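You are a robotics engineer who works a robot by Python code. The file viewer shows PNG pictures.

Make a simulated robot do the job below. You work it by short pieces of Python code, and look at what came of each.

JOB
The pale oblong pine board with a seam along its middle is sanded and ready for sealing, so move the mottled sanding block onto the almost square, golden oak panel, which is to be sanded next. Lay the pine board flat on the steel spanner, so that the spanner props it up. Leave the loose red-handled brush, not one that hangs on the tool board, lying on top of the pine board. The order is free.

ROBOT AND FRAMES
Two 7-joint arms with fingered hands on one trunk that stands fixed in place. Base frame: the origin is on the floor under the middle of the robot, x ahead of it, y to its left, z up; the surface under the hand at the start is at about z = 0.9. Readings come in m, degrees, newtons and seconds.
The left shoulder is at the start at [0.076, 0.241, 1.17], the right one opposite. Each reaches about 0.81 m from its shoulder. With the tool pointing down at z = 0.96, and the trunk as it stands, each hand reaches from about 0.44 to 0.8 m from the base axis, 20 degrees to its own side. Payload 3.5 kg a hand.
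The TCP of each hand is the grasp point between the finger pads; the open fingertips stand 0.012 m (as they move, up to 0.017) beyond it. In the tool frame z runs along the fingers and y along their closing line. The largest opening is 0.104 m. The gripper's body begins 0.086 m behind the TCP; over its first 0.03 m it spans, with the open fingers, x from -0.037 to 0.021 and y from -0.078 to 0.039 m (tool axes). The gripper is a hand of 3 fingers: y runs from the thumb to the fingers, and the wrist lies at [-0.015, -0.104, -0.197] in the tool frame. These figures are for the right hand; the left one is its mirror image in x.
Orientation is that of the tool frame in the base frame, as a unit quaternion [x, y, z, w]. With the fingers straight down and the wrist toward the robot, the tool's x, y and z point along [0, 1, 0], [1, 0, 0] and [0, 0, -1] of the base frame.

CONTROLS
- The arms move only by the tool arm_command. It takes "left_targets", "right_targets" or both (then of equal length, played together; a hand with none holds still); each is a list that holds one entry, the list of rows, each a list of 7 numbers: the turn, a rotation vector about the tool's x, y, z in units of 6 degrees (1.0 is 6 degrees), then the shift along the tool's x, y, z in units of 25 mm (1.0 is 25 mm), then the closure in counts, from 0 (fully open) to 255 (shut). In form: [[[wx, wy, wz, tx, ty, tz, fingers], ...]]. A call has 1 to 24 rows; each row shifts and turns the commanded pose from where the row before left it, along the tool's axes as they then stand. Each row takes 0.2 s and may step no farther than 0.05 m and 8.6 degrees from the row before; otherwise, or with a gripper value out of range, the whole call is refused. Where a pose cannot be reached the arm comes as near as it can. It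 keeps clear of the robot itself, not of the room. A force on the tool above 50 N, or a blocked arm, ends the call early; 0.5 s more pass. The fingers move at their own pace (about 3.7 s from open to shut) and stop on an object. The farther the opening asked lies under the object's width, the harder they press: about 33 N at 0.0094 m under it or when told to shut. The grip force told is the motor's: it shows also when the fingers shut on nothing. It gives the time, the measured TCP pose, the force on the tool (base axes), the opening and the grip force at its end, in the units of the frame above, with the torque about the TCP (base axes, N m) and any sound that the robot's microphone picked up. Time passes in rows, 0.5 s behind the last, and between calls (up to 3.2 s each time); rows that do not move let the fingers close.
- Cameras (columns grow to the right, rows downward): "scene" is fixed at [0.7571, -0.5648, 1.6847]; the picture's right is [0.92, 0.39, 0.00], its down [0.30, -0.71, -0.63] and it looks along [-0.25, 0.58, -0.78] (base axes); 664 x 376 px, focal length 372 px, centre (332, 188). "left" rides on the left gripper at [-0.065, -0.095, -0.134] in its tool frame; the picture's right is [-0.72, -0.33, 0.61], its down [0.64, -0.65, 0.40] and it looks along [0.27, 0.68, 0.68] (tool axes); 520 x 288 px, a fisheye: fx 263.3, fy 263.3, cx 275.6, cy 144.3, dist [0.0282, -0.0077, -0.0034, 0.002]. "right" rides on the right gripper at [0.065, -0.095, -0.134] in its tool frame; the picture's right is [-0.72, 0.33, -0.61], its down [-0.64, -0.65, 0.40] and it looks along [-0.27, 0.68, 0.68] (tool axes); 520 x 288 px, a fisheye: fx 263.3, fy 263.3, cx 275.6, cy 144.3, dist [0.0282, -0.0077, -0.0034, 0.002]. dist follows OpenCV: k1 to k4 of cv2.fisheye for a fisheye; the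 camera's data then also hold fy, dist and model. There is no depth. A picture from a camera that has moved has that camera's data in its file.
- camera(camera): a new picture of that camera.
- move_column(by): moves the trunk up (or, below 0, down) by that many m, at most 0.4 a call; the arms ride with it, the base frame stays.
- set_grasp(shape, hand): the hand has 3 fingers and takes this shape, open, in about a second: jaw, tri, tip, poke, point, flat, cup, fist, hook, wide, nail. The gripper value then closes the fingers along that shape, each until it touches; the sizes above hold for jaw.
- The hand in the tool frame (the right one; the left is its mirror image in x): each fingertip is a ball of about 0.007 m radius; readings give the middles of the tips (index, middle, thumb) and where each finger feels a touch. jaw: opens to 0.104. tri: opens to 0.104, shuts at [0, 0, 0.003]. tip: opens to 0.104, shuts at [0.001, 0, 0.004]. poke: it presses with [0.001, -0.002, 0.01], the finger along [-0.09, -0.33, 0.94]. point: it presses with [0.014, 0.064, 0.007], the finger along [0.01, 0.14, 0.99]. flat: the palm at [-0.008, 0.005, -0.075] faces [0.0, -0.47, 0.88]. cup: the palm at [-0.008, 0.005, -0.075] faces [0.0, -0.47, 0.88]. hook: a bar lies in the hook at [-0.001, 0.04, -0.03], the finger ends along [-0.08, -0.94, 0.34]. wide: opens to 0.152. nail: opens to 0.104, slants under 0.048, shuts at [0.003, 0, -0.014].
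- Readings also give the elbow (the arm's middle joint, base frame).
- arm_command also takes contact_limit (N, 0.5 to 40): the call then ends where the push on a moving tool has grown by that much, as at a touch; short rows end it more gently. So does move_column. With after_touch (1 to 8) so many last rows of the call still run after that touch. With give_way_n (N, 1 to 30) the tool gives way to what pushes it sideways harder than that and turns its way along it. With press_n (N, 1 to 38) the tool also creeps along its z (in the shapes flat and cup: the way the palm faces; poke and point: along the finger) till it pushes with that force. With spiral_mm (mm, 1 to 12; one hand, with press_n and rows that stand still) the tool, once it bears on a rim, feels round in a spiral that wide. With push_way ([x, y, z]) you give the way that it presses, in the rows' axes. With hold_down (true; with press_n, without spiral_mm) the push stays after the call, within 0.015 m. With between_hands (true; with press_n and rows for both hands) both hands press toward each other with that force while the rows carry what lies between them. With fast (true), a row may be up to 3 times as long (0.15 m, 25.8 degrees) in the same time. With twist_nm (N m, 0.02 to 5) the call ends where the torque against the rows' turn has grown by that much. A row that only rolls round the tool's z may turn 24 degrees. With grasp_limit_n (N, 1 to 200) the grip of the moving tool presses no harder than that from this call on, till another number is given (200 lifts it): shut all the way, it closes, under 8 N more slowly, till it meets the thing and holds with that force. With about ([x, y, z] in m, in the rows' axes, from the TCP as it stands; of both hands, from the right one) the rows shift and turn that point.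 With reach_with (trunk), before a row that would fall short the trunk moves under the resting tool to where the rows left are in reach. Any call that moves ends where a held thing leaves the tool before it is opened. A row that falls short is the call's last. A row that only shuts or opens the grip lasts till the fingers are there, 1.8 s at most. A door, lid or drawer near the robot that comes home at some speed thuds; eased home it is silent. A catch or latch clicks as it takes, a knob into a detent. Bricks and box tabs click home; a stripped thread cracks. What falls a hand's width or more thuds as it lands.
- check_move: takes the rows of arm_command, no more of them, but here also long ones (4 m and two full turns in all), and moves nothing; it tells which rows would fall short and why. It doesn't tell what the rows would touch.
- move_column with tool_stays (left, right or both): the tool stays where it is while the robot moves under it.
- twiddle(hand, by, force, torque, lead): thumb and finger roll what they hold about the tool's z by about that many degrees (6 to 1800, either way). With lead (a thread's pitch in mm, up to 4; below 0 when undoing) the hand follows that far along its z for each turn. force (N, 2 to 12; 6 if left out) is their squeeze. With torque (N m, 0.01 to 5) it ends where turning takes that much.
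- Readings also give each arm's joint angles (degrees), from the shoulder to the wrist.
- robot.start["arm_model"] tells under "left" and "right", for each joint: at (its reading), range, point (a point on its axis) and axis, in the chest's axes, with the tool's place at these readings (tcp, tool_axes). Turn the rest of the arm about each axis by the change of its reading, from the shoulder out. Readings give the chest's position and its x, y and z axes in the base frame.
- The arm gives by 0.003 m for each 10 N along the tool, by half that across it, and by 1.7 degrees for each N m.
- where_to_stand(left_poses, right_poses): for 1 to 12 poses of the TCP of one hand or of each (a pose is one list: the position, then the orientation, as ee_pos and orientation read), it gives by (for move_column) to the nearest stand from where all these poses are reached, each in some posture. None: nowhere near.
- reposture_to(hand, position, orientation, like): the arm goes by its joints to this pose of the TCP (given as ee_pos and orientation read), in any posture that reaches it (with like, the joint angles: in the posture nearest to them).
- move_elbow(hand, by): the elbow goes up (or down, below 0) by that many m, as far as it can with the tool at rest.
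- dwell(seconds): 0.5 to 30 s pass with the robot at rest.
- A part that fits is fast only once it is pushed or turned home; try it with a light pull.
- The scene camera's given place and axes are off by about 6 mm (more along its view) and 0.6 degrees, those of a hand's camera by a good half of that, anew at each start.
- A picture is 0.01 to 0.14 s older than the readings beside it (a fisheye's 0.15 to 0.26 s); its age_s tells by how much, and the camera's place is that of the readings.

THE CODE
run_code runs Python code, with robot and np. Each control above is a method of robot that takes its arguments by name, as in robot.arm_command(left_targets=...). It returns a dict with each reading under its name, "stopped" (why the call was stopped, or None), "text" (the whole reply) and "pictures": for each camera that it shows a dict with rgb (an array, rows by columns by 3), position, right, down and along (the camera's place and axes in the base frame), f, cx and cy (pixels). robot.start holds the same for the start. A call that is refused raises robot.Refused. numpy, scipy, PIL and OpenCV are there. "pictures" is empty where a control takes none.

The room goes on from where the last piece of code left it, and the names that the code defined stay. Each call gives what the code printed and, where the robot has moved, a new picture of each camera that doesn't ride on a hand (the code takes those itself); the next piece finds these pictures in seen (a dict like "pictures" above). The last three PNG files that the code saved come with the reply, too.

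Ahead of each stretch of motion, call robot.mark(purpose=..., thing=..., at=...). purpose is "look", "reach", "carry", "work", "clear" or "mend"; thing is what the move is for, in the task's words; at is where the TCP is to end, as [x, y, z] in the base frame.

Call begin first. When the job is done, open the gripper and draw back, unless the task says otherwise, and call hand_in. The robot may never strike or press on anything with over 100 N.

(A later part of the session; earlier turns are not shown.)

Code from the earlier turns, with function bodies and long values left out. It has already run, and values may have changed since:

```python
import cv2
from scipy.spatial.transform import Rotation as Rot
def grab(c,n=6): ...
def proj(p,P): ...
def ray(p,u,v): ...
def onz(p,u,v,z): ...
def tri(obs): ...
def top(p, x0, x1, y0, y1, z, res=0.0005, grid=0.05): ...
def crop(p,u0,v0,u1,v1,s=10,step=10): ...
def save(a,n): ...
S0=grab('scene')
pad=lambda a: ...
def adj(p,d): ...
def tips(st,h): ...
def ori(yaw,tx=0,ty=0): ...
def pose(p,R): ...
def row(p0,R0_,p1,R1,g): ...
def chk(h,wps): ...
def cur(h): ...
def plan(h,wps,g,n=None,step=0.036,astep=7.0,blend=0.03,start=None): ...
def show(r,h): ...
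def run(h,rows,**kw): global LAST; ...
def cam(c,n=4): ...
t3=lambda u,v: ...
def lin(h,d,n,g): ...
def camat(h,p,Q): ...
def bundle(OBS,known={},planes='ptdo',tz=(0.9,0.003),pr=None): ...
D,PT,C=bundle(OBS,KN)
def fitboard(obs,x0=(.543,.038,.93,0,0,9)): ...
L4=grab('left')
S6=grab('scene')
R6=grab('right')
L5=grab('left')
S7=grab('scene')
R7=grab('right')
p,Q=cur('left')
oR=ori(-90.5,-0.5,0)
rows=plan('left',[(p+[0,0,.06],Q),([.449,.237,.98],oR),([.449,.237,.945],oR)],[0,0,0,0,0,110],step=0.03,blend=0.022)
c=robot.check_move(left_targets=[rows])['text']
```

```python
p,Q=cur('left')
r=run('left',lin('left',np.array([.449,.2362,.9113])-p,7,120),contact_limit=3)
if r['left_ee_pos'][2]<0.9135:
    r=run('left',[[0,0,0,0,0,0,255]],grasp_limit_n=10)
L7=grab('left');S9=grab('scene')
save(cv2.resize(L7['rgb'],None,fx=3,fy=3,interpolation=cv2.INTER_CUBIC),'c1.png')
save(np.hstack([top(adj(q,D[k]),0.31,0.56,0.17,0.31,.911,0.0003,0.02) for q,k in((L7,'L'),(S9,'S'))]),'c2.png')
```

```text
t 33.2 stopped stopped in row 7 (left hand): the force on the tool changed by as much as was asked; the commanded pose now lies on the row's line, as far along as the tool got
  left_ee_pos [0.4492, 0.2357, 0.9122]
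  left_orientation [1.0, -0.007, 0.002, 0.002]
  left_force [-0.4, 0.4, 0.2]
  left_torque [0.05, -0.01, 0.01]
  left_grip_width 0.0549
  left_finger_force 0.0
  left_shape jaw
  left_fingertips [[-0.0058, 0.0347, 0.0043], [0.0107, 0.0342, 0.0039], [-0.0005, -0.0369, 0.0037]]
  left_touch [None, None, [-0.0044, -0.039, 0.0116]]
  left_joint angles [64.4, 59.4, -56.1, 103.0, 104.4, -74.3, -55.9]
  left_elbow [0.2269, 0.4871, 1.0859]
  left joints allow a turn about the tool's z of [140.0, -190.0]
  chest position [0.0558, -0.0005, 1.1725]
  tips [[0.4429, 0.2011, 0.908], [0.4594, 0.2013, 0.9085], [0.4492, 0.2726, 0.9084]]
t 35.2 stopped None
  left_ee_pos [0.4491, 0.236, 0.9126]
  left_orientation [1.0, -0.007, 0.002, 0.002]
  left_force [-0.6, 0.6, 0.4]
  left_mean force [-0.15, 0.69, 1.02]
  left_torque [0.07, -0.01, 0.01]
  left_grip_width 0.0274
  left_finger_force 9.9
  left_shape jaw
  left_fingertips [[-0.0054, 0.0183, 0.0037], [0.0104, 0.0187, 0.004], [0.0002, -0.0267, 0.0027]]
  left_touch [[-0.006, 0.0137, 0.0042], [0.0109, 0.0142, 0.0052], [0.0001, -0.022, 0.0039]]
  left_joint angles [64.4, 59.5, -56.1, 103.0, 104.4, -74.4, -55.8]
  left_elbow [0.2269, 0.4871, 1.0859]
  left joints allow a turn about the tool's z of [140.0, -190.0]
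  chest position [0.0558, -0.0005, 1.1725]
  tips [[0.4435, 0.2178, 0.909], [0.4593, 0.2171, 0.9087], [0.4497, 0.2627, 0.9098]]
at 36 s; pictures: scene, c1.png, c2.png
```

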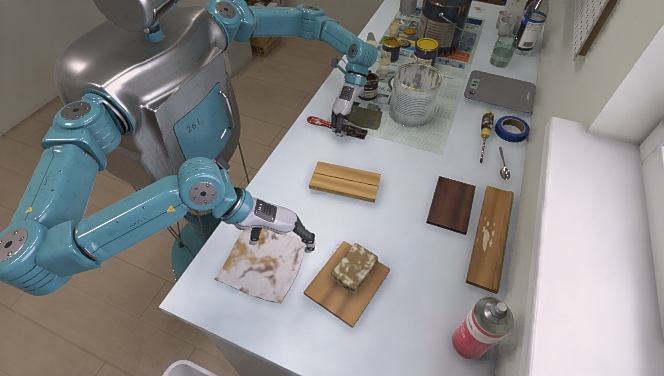

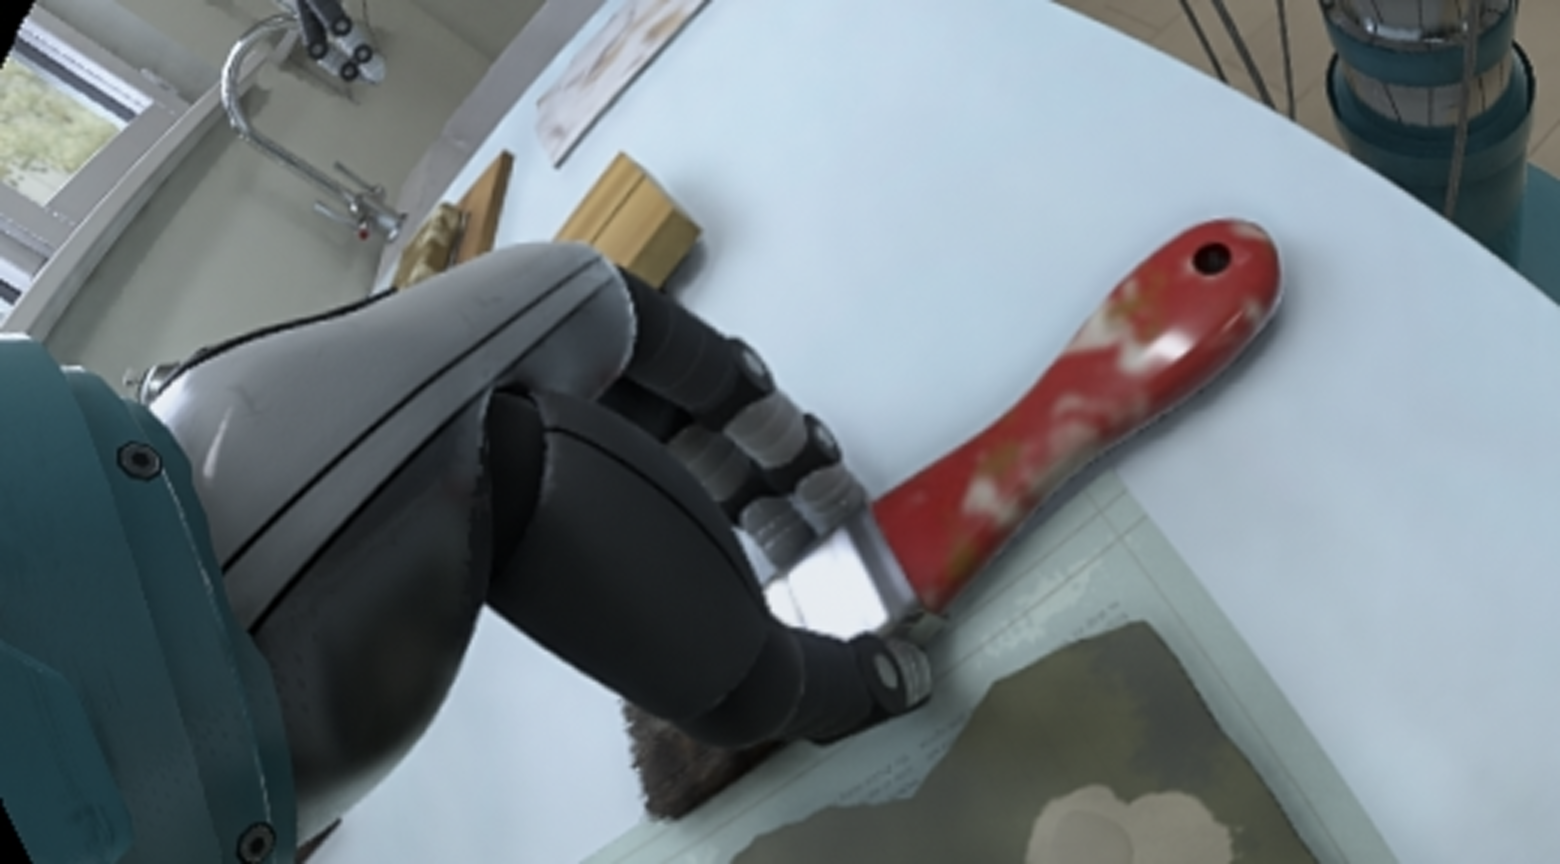

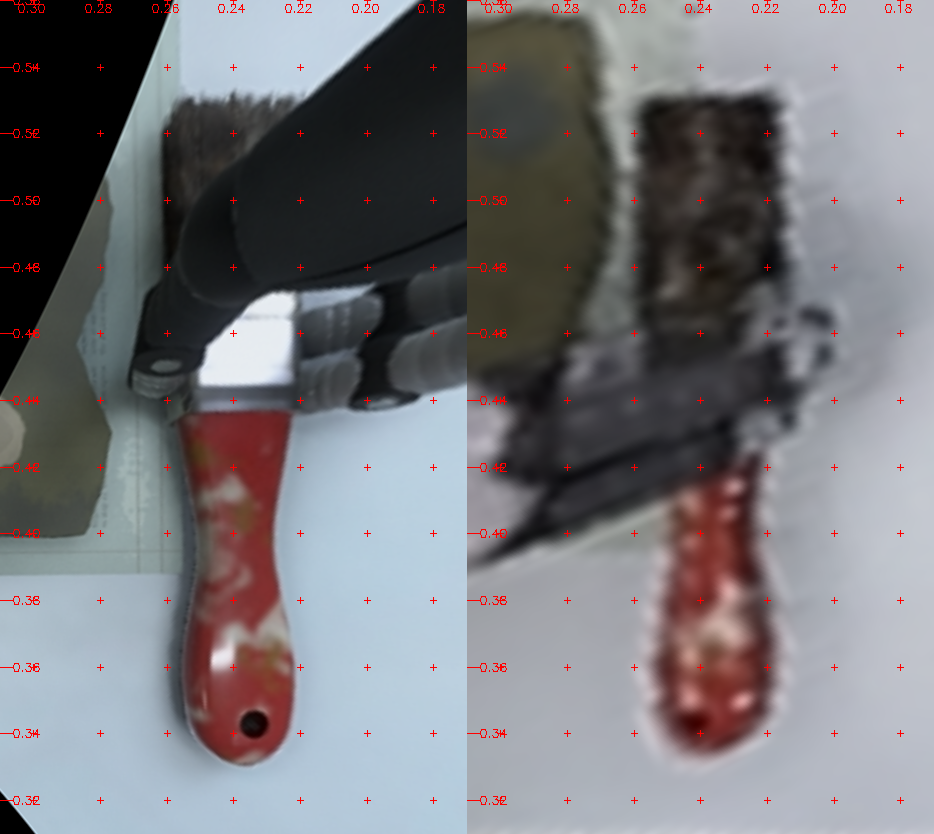

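```python
pG2,QG2=cur('left')
M=Rot.from_euler('z',8.2,degrees=True);QT=M*QG2
T=np.array([.5436,.038,.951])-M.apply([0.435-pG2[0],0.2395-pG2[1],0]);print(T)
rows=plan('left',[(pG2+[0,0,.06],QG2),([T[0],T[1],.975],QT),(T,QT)],255,step=0.022,blend=0.02)
c=robot.check_move(left_targets=[rows])['text'];print(len(rows),c)
if c.startswith('every'):
    robot.mark(purpose='carry',thing='loose red-handled brush onto the pine board',at=[float(T[0]),float(T[1]),.936])
    r=run('left',rows)
    L8=grab('left');S10=grab('scene');R10=grab('right')
    save(np.vstack([cv2.resize(q['rgb'],None,fx=2.5,fy=2.5,interpolation=cv2.INTER_CUBIC) for q in(L8,R10)]),'c1.png')
    z=0.911+r['left_ee_pos'][2]-pG2[2]
    save(np.hstack([top(adj(q,D[k]),0.42,0.66,-0.04,0.12,zz,0.0003,0.02) for q,k,zz in((L8,'L',z),(S10,'S',z),(S10,'S',.924))]),'c2.png')
```

```text
[0.55805505 0.03654685 0.951     ]
17 every row is in reach
left fingertips at the last pose, as now bent (base frame): [[0.556, 0.017, 0.947], [0.573, 0.019, 0.947], [0.556, 0.062, 0.947]]
t 39.6 stopped None
  left_ee_pos [0.5597, 0.0373, 0.9511]
  left_orientation [0.998, 0.064, -0.001, 0.003]
  left_force [0.0, -0.4, -0.8]
  left_torque [0.02, -0.01, -0.01]
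  left_grip_width 0.0281
  left_finger_force 9.5
  left_shape jaw
  left_fingertips [[-0.0054, 0.0183, 0.0037], [0.0104, 0.0187, 0.004], [0.0006, -0.026, 0.0028]]
  left_touch [[-0.0058, 0.0155, 0.0037], [0.0109, 0.0138, 0.0037], [0.0005, -0.0209, 0.0035]]
  left_joint angles [80.5, 20.8, -62.9, 74.5, 89.3, -73.4, -36.4]
  left_elbow [0.3567, 0.3214, 1.0879]
  left joints allow a turn about the tool's z of [50.0, -180.0]
  chest position [0.0563, -0.0001, 1.1741]
  tips [[0.5567, 0.0184, 0.9475], [0.5724, 0.0201, 0.9472], [0.557, 0.0631, 0.9481]]
at 40 s; pictures: scene, c1.png, c2.png
```

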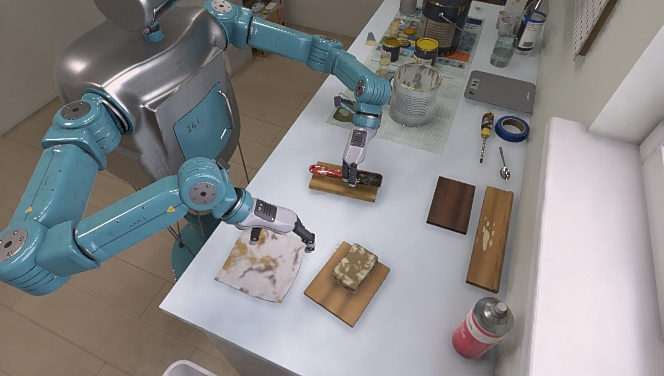

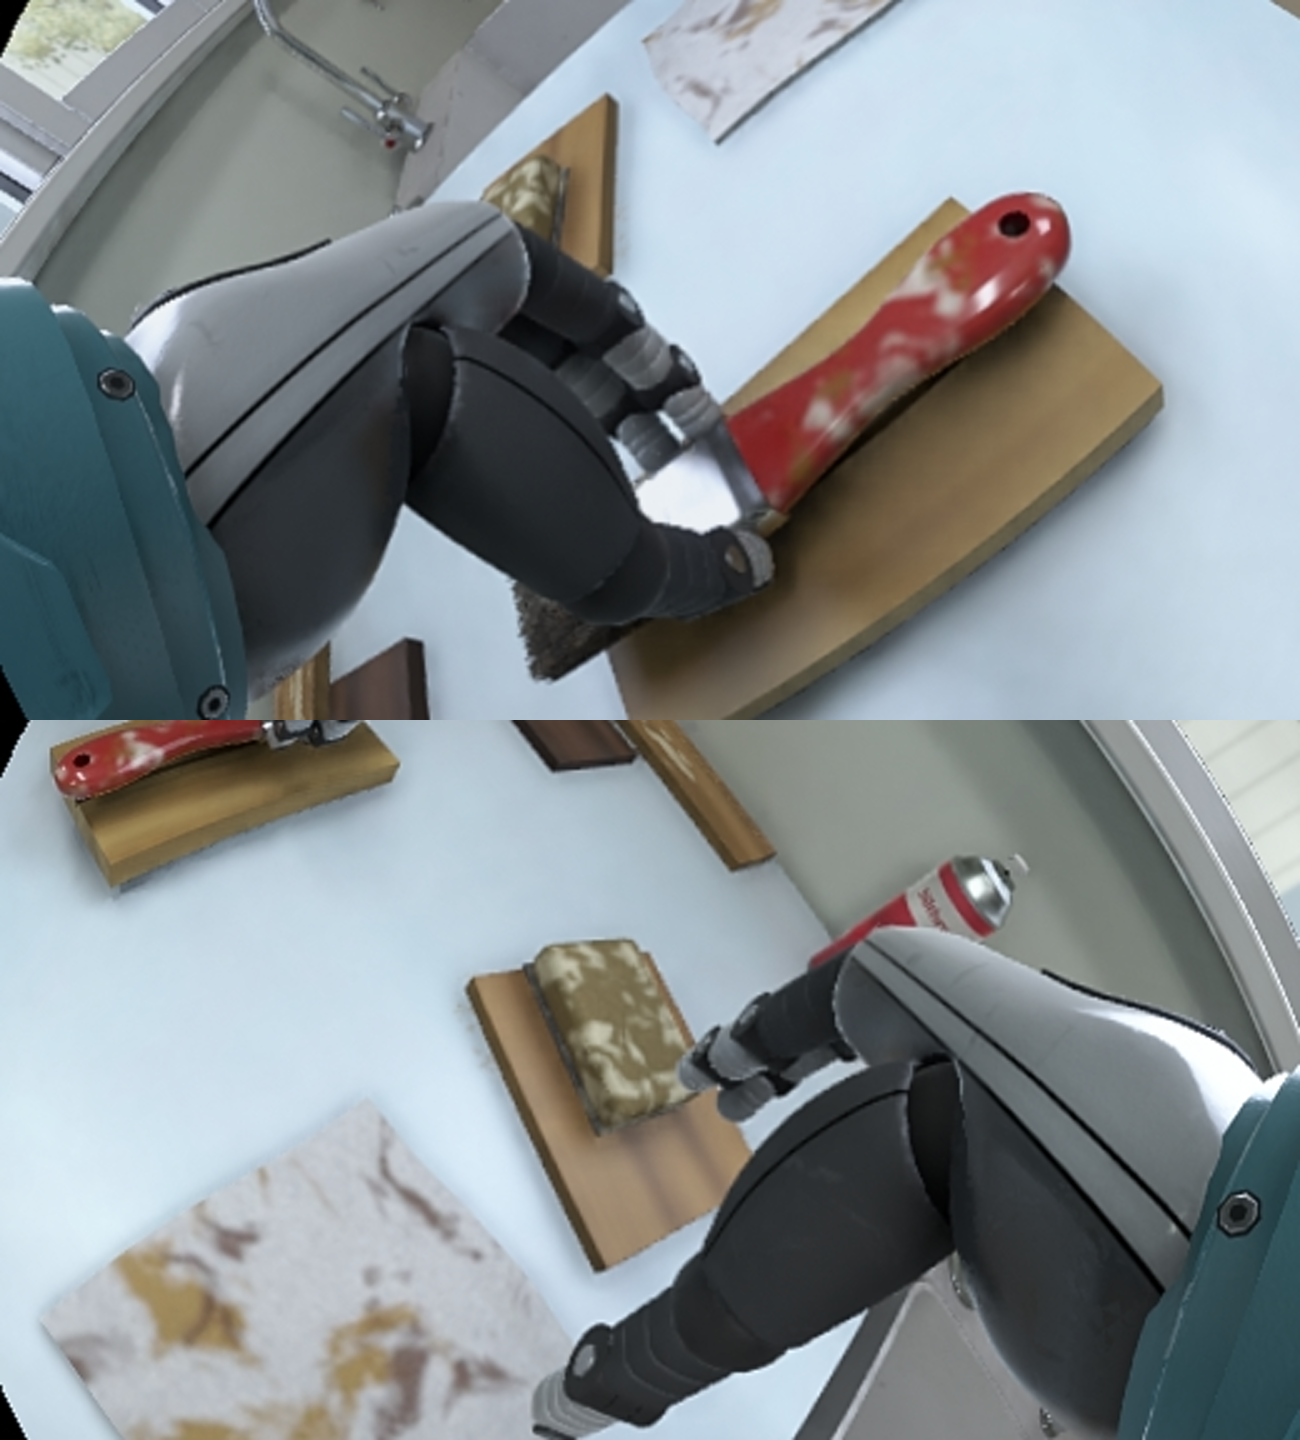

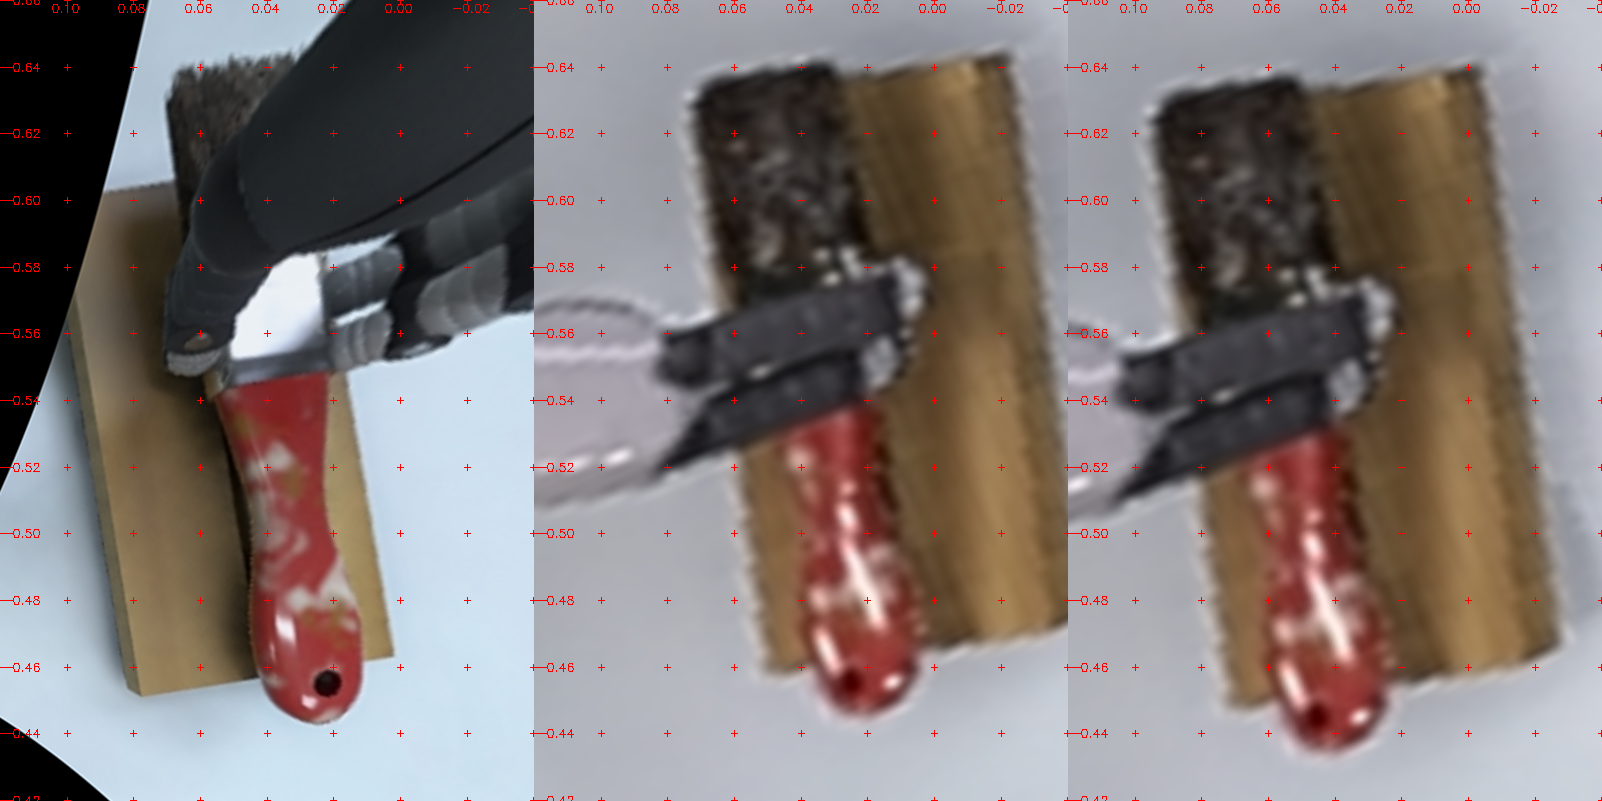

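```python
p,Q=cur('left')
r=run('left',lin('left',[0,0,.940-p[2]],3,255)+lin('left',[0,0,-.006],5,255),contact_limit=2)
L9=grab('left');S11=grab('scene');R11=grab('right')
save(crop(S11,300,150,390,210,14),'c1.png');save(crop(R11,12,0,172,80,9),'c2.png');save(cv2.resize(L9['rgb'],None,fx=2.5,fy=2.5,interpolation=cv2.INTER_CUBIC),'c3.png')
```

```text
t 41.8 stopped stopped in row 8 (left hand): the force on the tool changed by as much as was asked; the commanded pose now lies on the row's line, as far along as the tool got
  left_ee_pos [0.5592, 0.0356, 0.9345]
  left_orientation [0.998, 0.065, -0.002, 0.003]
  left_force [0.8, 0.6, 0.9]
  left_torque [0.0, 0.0, -0.02]
  left_grip_width 0.0281
  left_finger_force 10.0
  left_shape jaw
  left_fingertips [[-0.0054, 0.0183, 0.0037], [0.0104, 0.0187, 0.004], [0.0006, -0.026, 0.0028]]
  left_touch [[-0.0062, 0.016, 0.005], [0.0107, 0.0135, 0.004], [0.0007, -0.0209, 0.0026]]
  left_joint angles [78.9, 20.8, -63.2, 74.3, 88.5, -72.2, -37.2]
  left_elbow [0.3525, 0.3223, 1.0845]
  left joints allow a turn about the tool's z of [50.0, -180.0]
  chest position [0.0563, -0.0001, 1.1741]
  tips [[0.5562, 0.0167, 0.9309], [0.5719, 0.0184, 0.9306], [0.5564, 0.0614, 0.9315]]
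at 42 s; pictures: scene, c1.png, c2.png, c3.png
```

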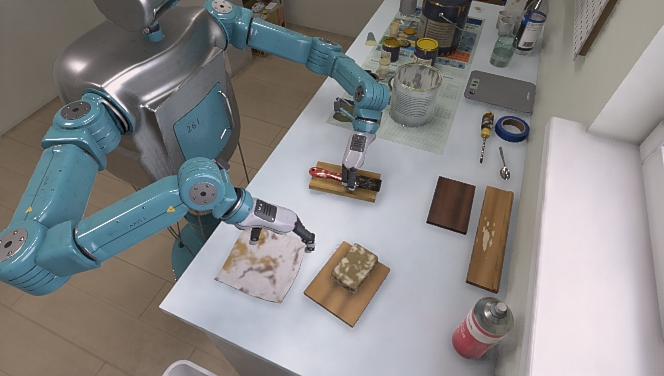

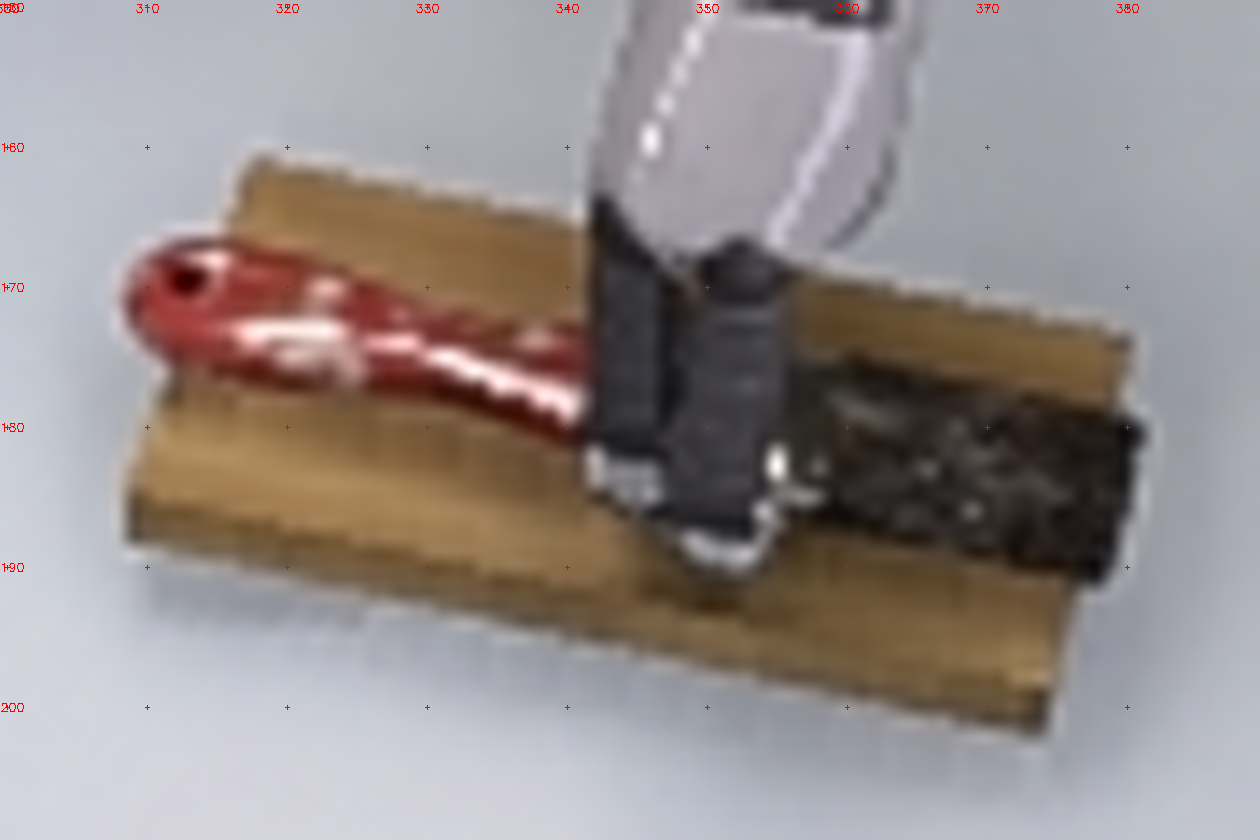

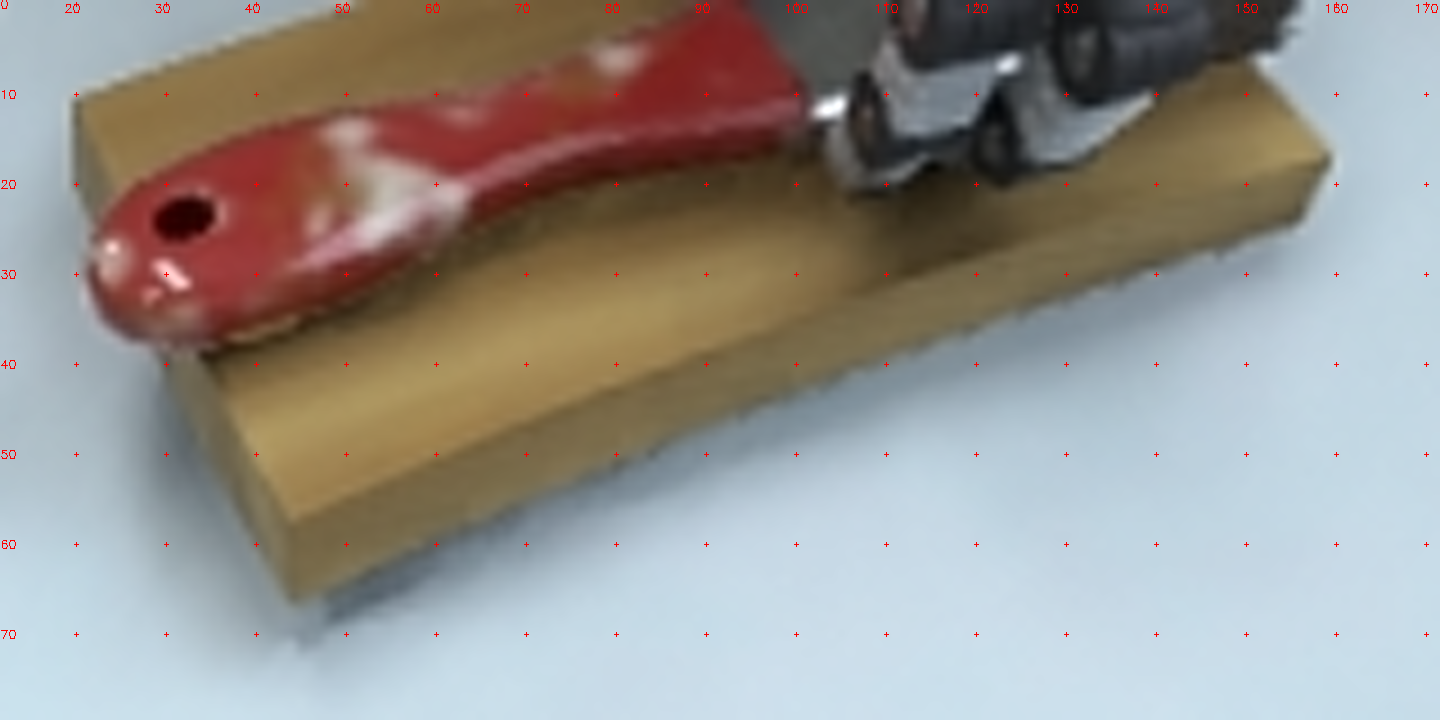

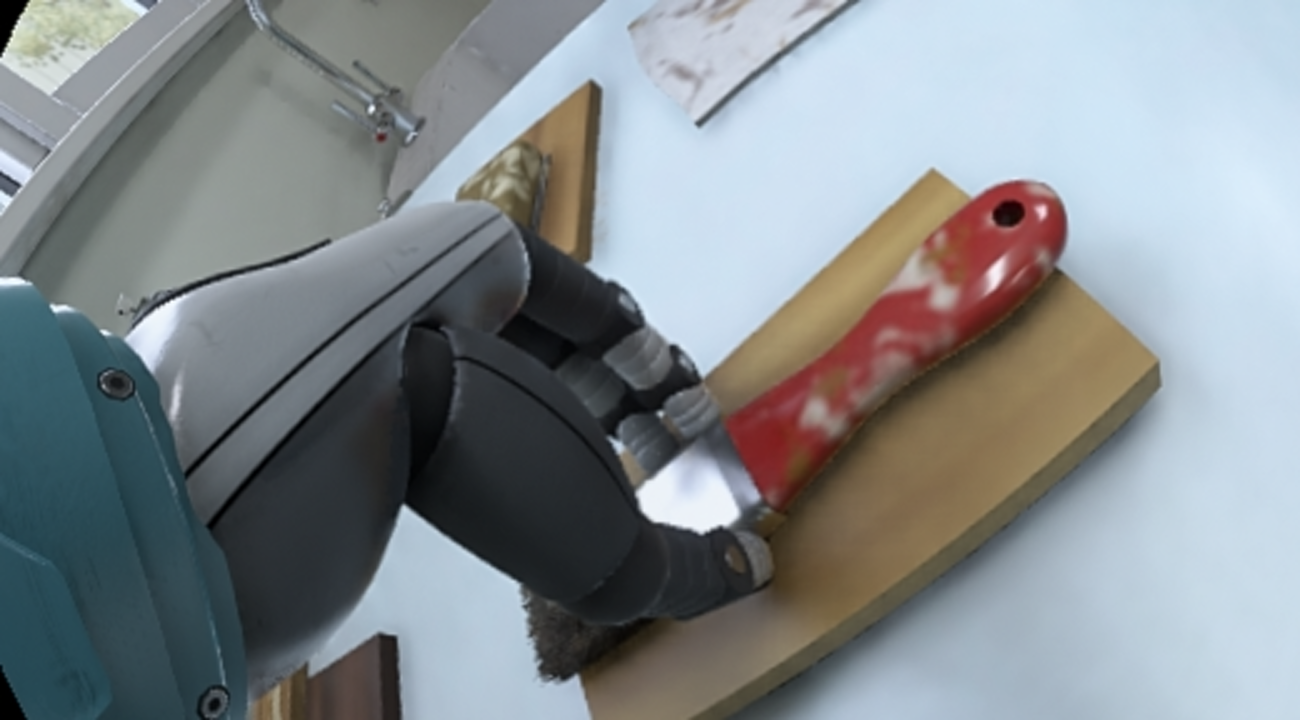

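```python
pe=np.array([.50,.19,1.08]);Qe=ori(-70)
robot.mark(purpose='clear',thing='loose red-handled brush',at=pe.tolist())
r=run('left',[[0,0,0,0,0,0,138]])
if r['left_grip_width']>0.043 and r['left_finger_force']<1:
    p,Q=cur('left')
    rows=plan('left',[(p+[0,0,.07],Q),(pe,Qe)],[138,138,0],n=12,step=0.028,blend=0.025)
    c=robot.check_move(left_targets=[rows])['text'];print(len(rows),c)
    if c.startswith('every'): r=run('left',rows)
L10=grab('left');S12=grab('scene');R12=grab('right')
H=840
save(np.hstack([pad(crop(S12,295,150,400,335,4)),pad(crop(R12,12,0,172,80,8))]),'c1.png')
d=np.abs(S12['rgb'].astype(int)-S0['rgb']).clip(0,85).astype(np.uint8)*3
save(cv2.resize(d,None,fx=2.5,fy=2.5),'c2.png')
save(cv2.resize(L10['rgb'],None,fx=3,fy=3,interpolation=cv2.INTER_CUBIC),'c3.png')
```

```text
t 43.2 stopped None
  left_ee_pos [0.5592, 0.0356, 0.9345]
  left_orientation [0.998, 0.065, -0.001, 0.003]
  left_force [-0.3, 0.6, 0.2]
  left_mean force [-0.14, 0.16, 0.38]
  left_torque [-0.06, -0.02, 0.0]
  left_grip_width 0.0486
  left_finger_force 6.2
  left_shape jaw
  left_fingertips [[-0.0058, 0.0319, 0.0038], [0.011, 0.031, 0.0048], [0.0003, -0.0326, 0.0025]]
  left_joint angles [78.9, 20.8, -63.3, 74.4, 88.5, -72.2, -37.1]
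  left_elbow [0.3533, 0.3238, 1.0807]
  left joints allow a turn about the tool's z of [50.0, -180.0]
  chest position [0.0562, -0.0001, 1.1741]
  tips [[0.5576, 0.0032, 0.9309], [0.5741, 0.0063, 0.9299], [0.5553, 0.0679, 0.9318]]
at 43 s; pictures: scene, c1.png, c2.png, c3.png
```

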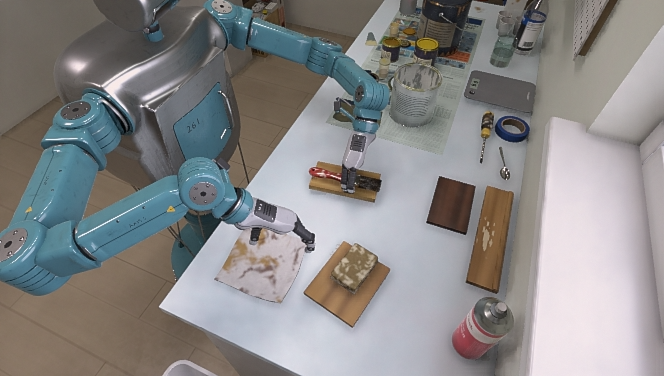

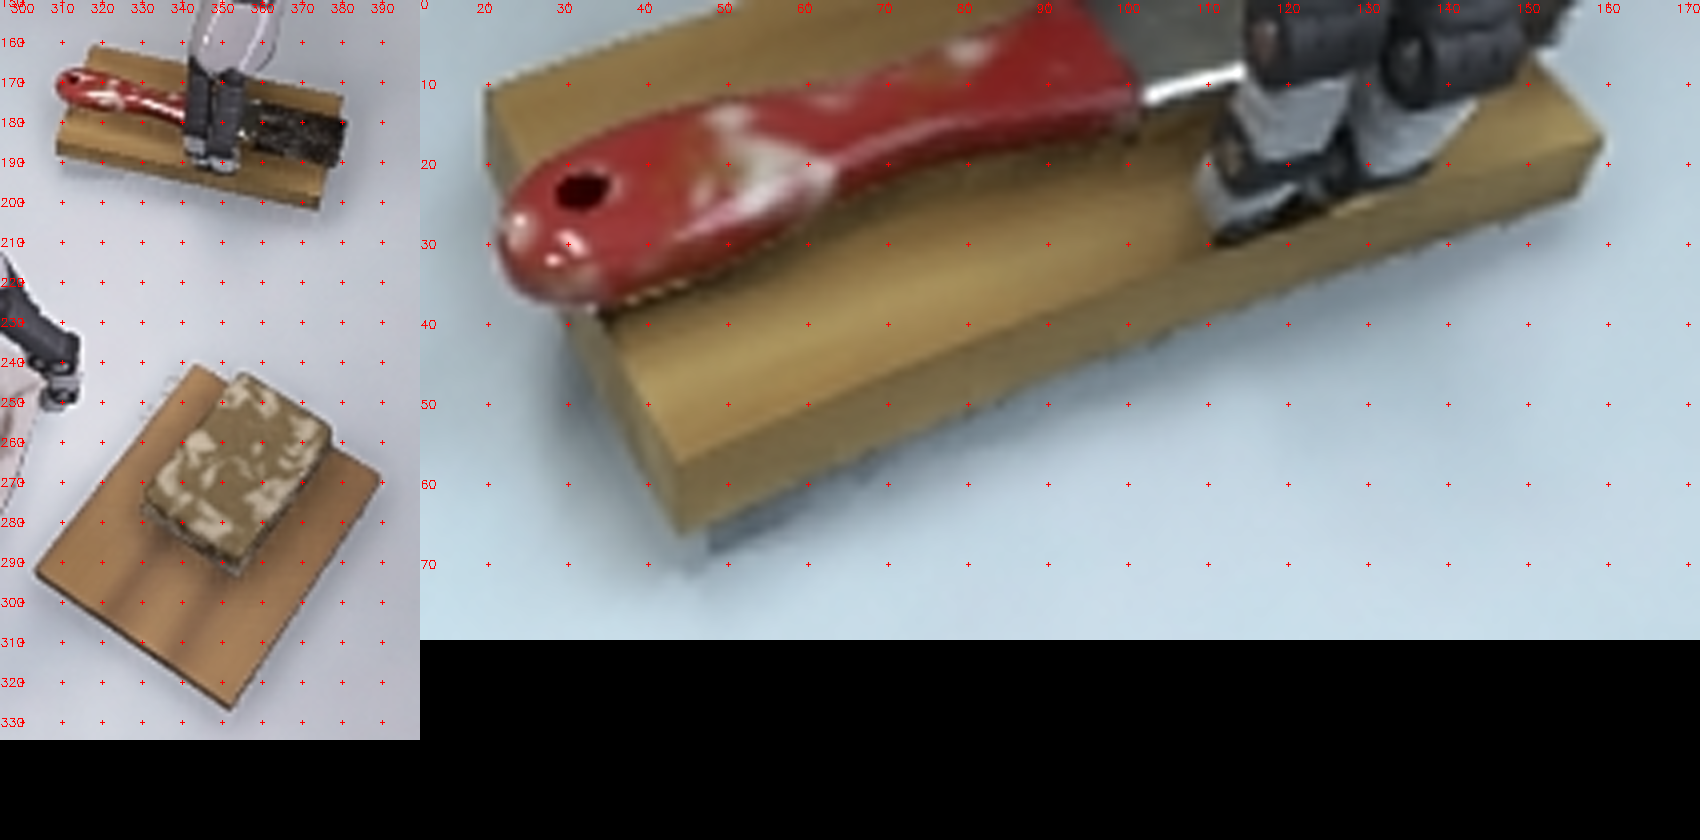

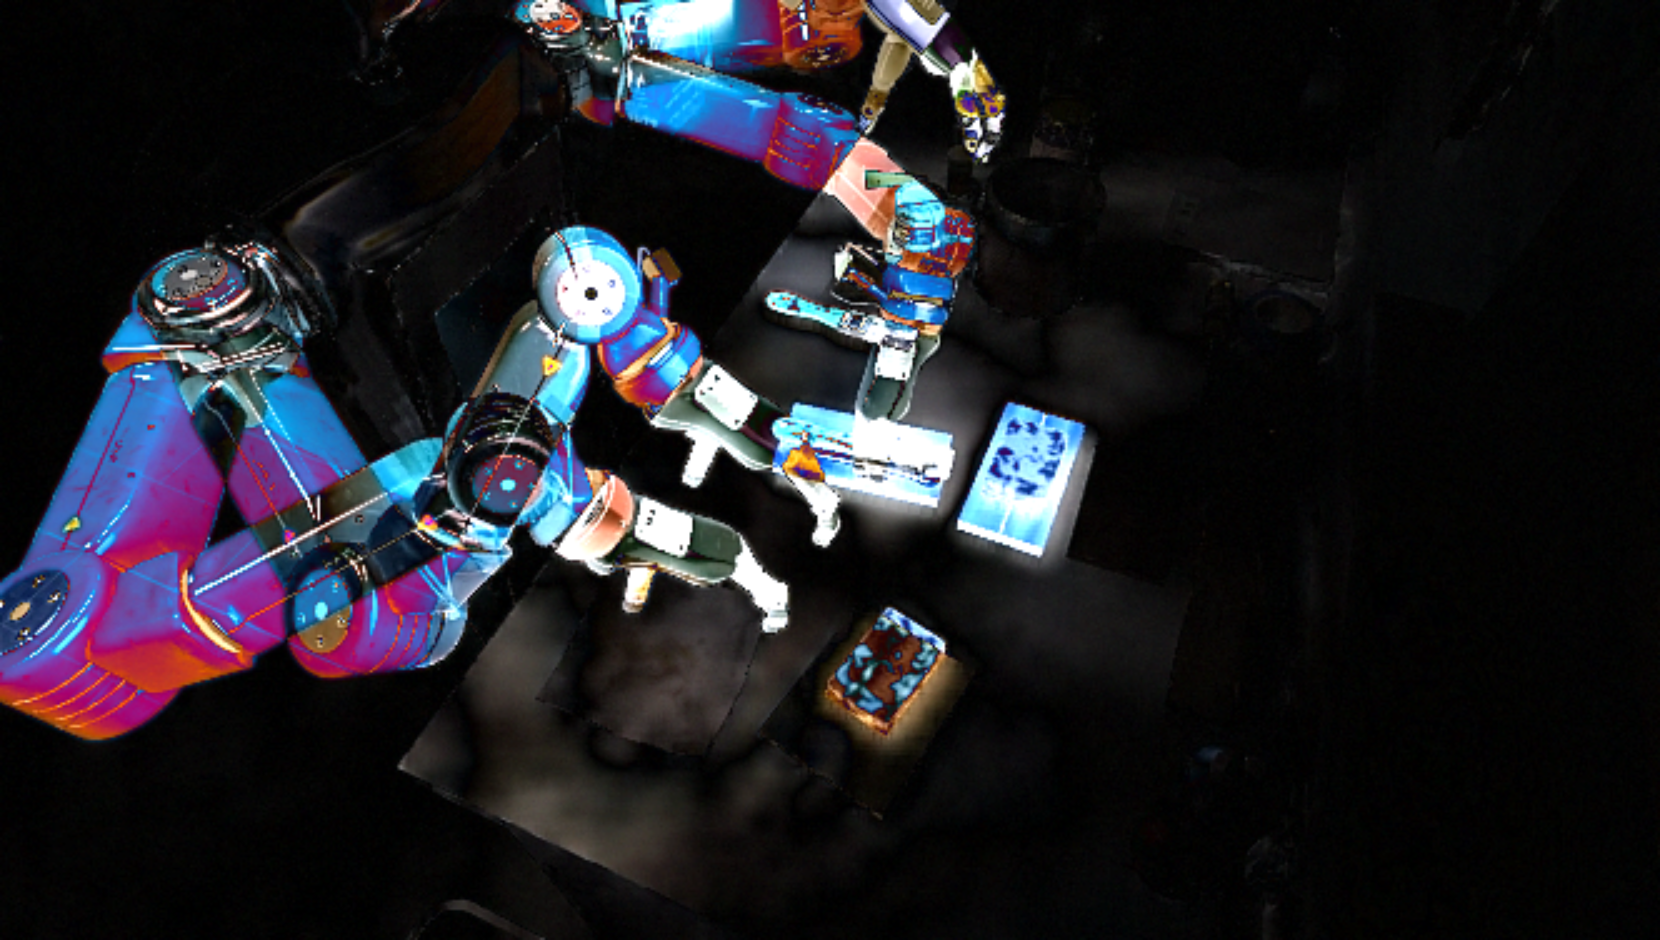

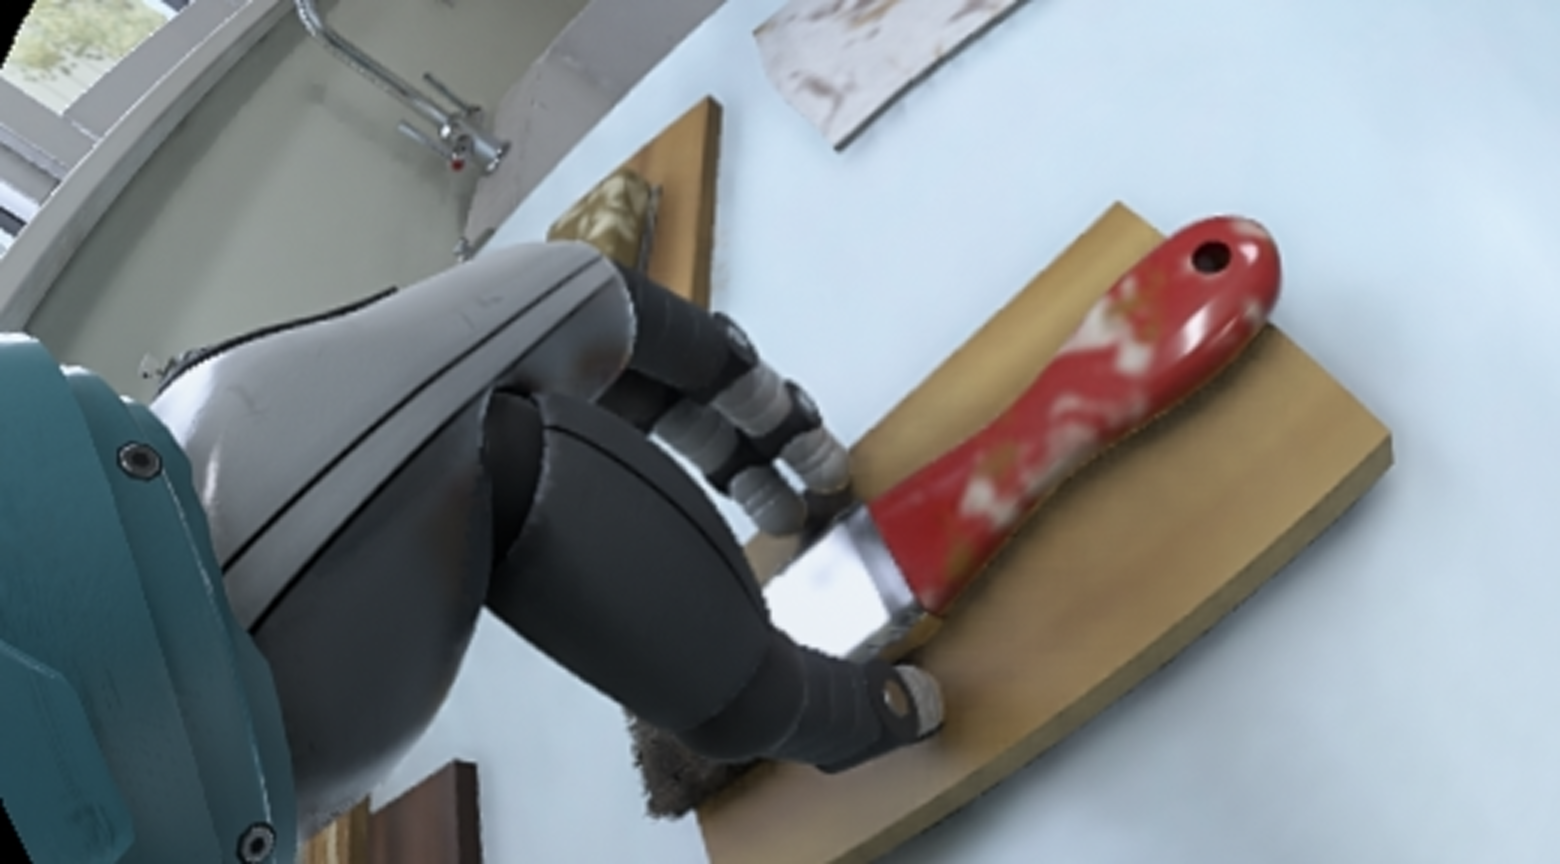

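```python
p,Q=cur('left')
rows=plan('left',[(p+[0,0,.07],Q),(pe,Qe)],[138,138,0],n=12,step=0.028,blend=0.025)
c=robot.check_move(left_targets=[rows])['text'];print(len(rows),c)
robot.mark(purpose='clear',thing='loose red-handled brush',at=pe.tolist())
if c.startswith('every'): r=run('left',rows)
L10=grab('left');S12=grab('scene');R12=grab('right')
H=740
save(np.hstack([pad(crop(S12,295,150,400,335,4)),pad(crop(R12,12,0,172,80,8))]),'c1.png')
d=np.abs(S12['rgb'].astype(int)-S0['rgb']).clip(0,85).astype(np.uint8)*3
save(cv2.resize(d,None,fx=2.5,fy=2.5),'c2.png')
save(cv2.resize(L10['rgb'],None,fx=3,fy=3,interpolation=cv2.INTER_CUBIC),'c3.png')
```

```text
12 every row is in reach
left fingertips at the last pose, as now bent (base frame): [[0.505, 0.158, 1.077], [0.521, 0.165, 1.077], [0.489, 0.22, 1.078]]
t 43.9 stopped stopped in row 2 (left hand): the held thing left the tool; the commanded pose is now the measured one
  left_ee_pos [0.5595, 0.0368, 0.9453]
  left_orientation [0.998, 0.063, 0.001, 0.005]
  left_force [0.9, 0.2, -0.5]
  left_torque [0.0, 0.0, 0.04]
  left_grip_width 0.0468
  left_finger_force 0.0
  left_shape jaw
  left_fingertips [[-0.0061, 0.031, 0.0038], [0.011, 0.031, 0.0048], [-0.0004, -0.0304, 0.0033]]
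  left_joint angles [79.7, 21.0, -62.9, 74.9, 88.8, -73.0, -36.6]
  left_elbow [0.3532, 0.324, 1.0884]
  left joints allow a turn about the tool's z of [50.0, -180.0]
  chest position [0.0562, -0.0001, 1.1741]
  tips [[0.5574, 0.0052, 0.9418], [0.5743, 0.0074, 0.9408], [0.5553, 0.0669, 0.9417]]
at 44 s; pictures: scene, c1.png, c2.png, c3.png
```

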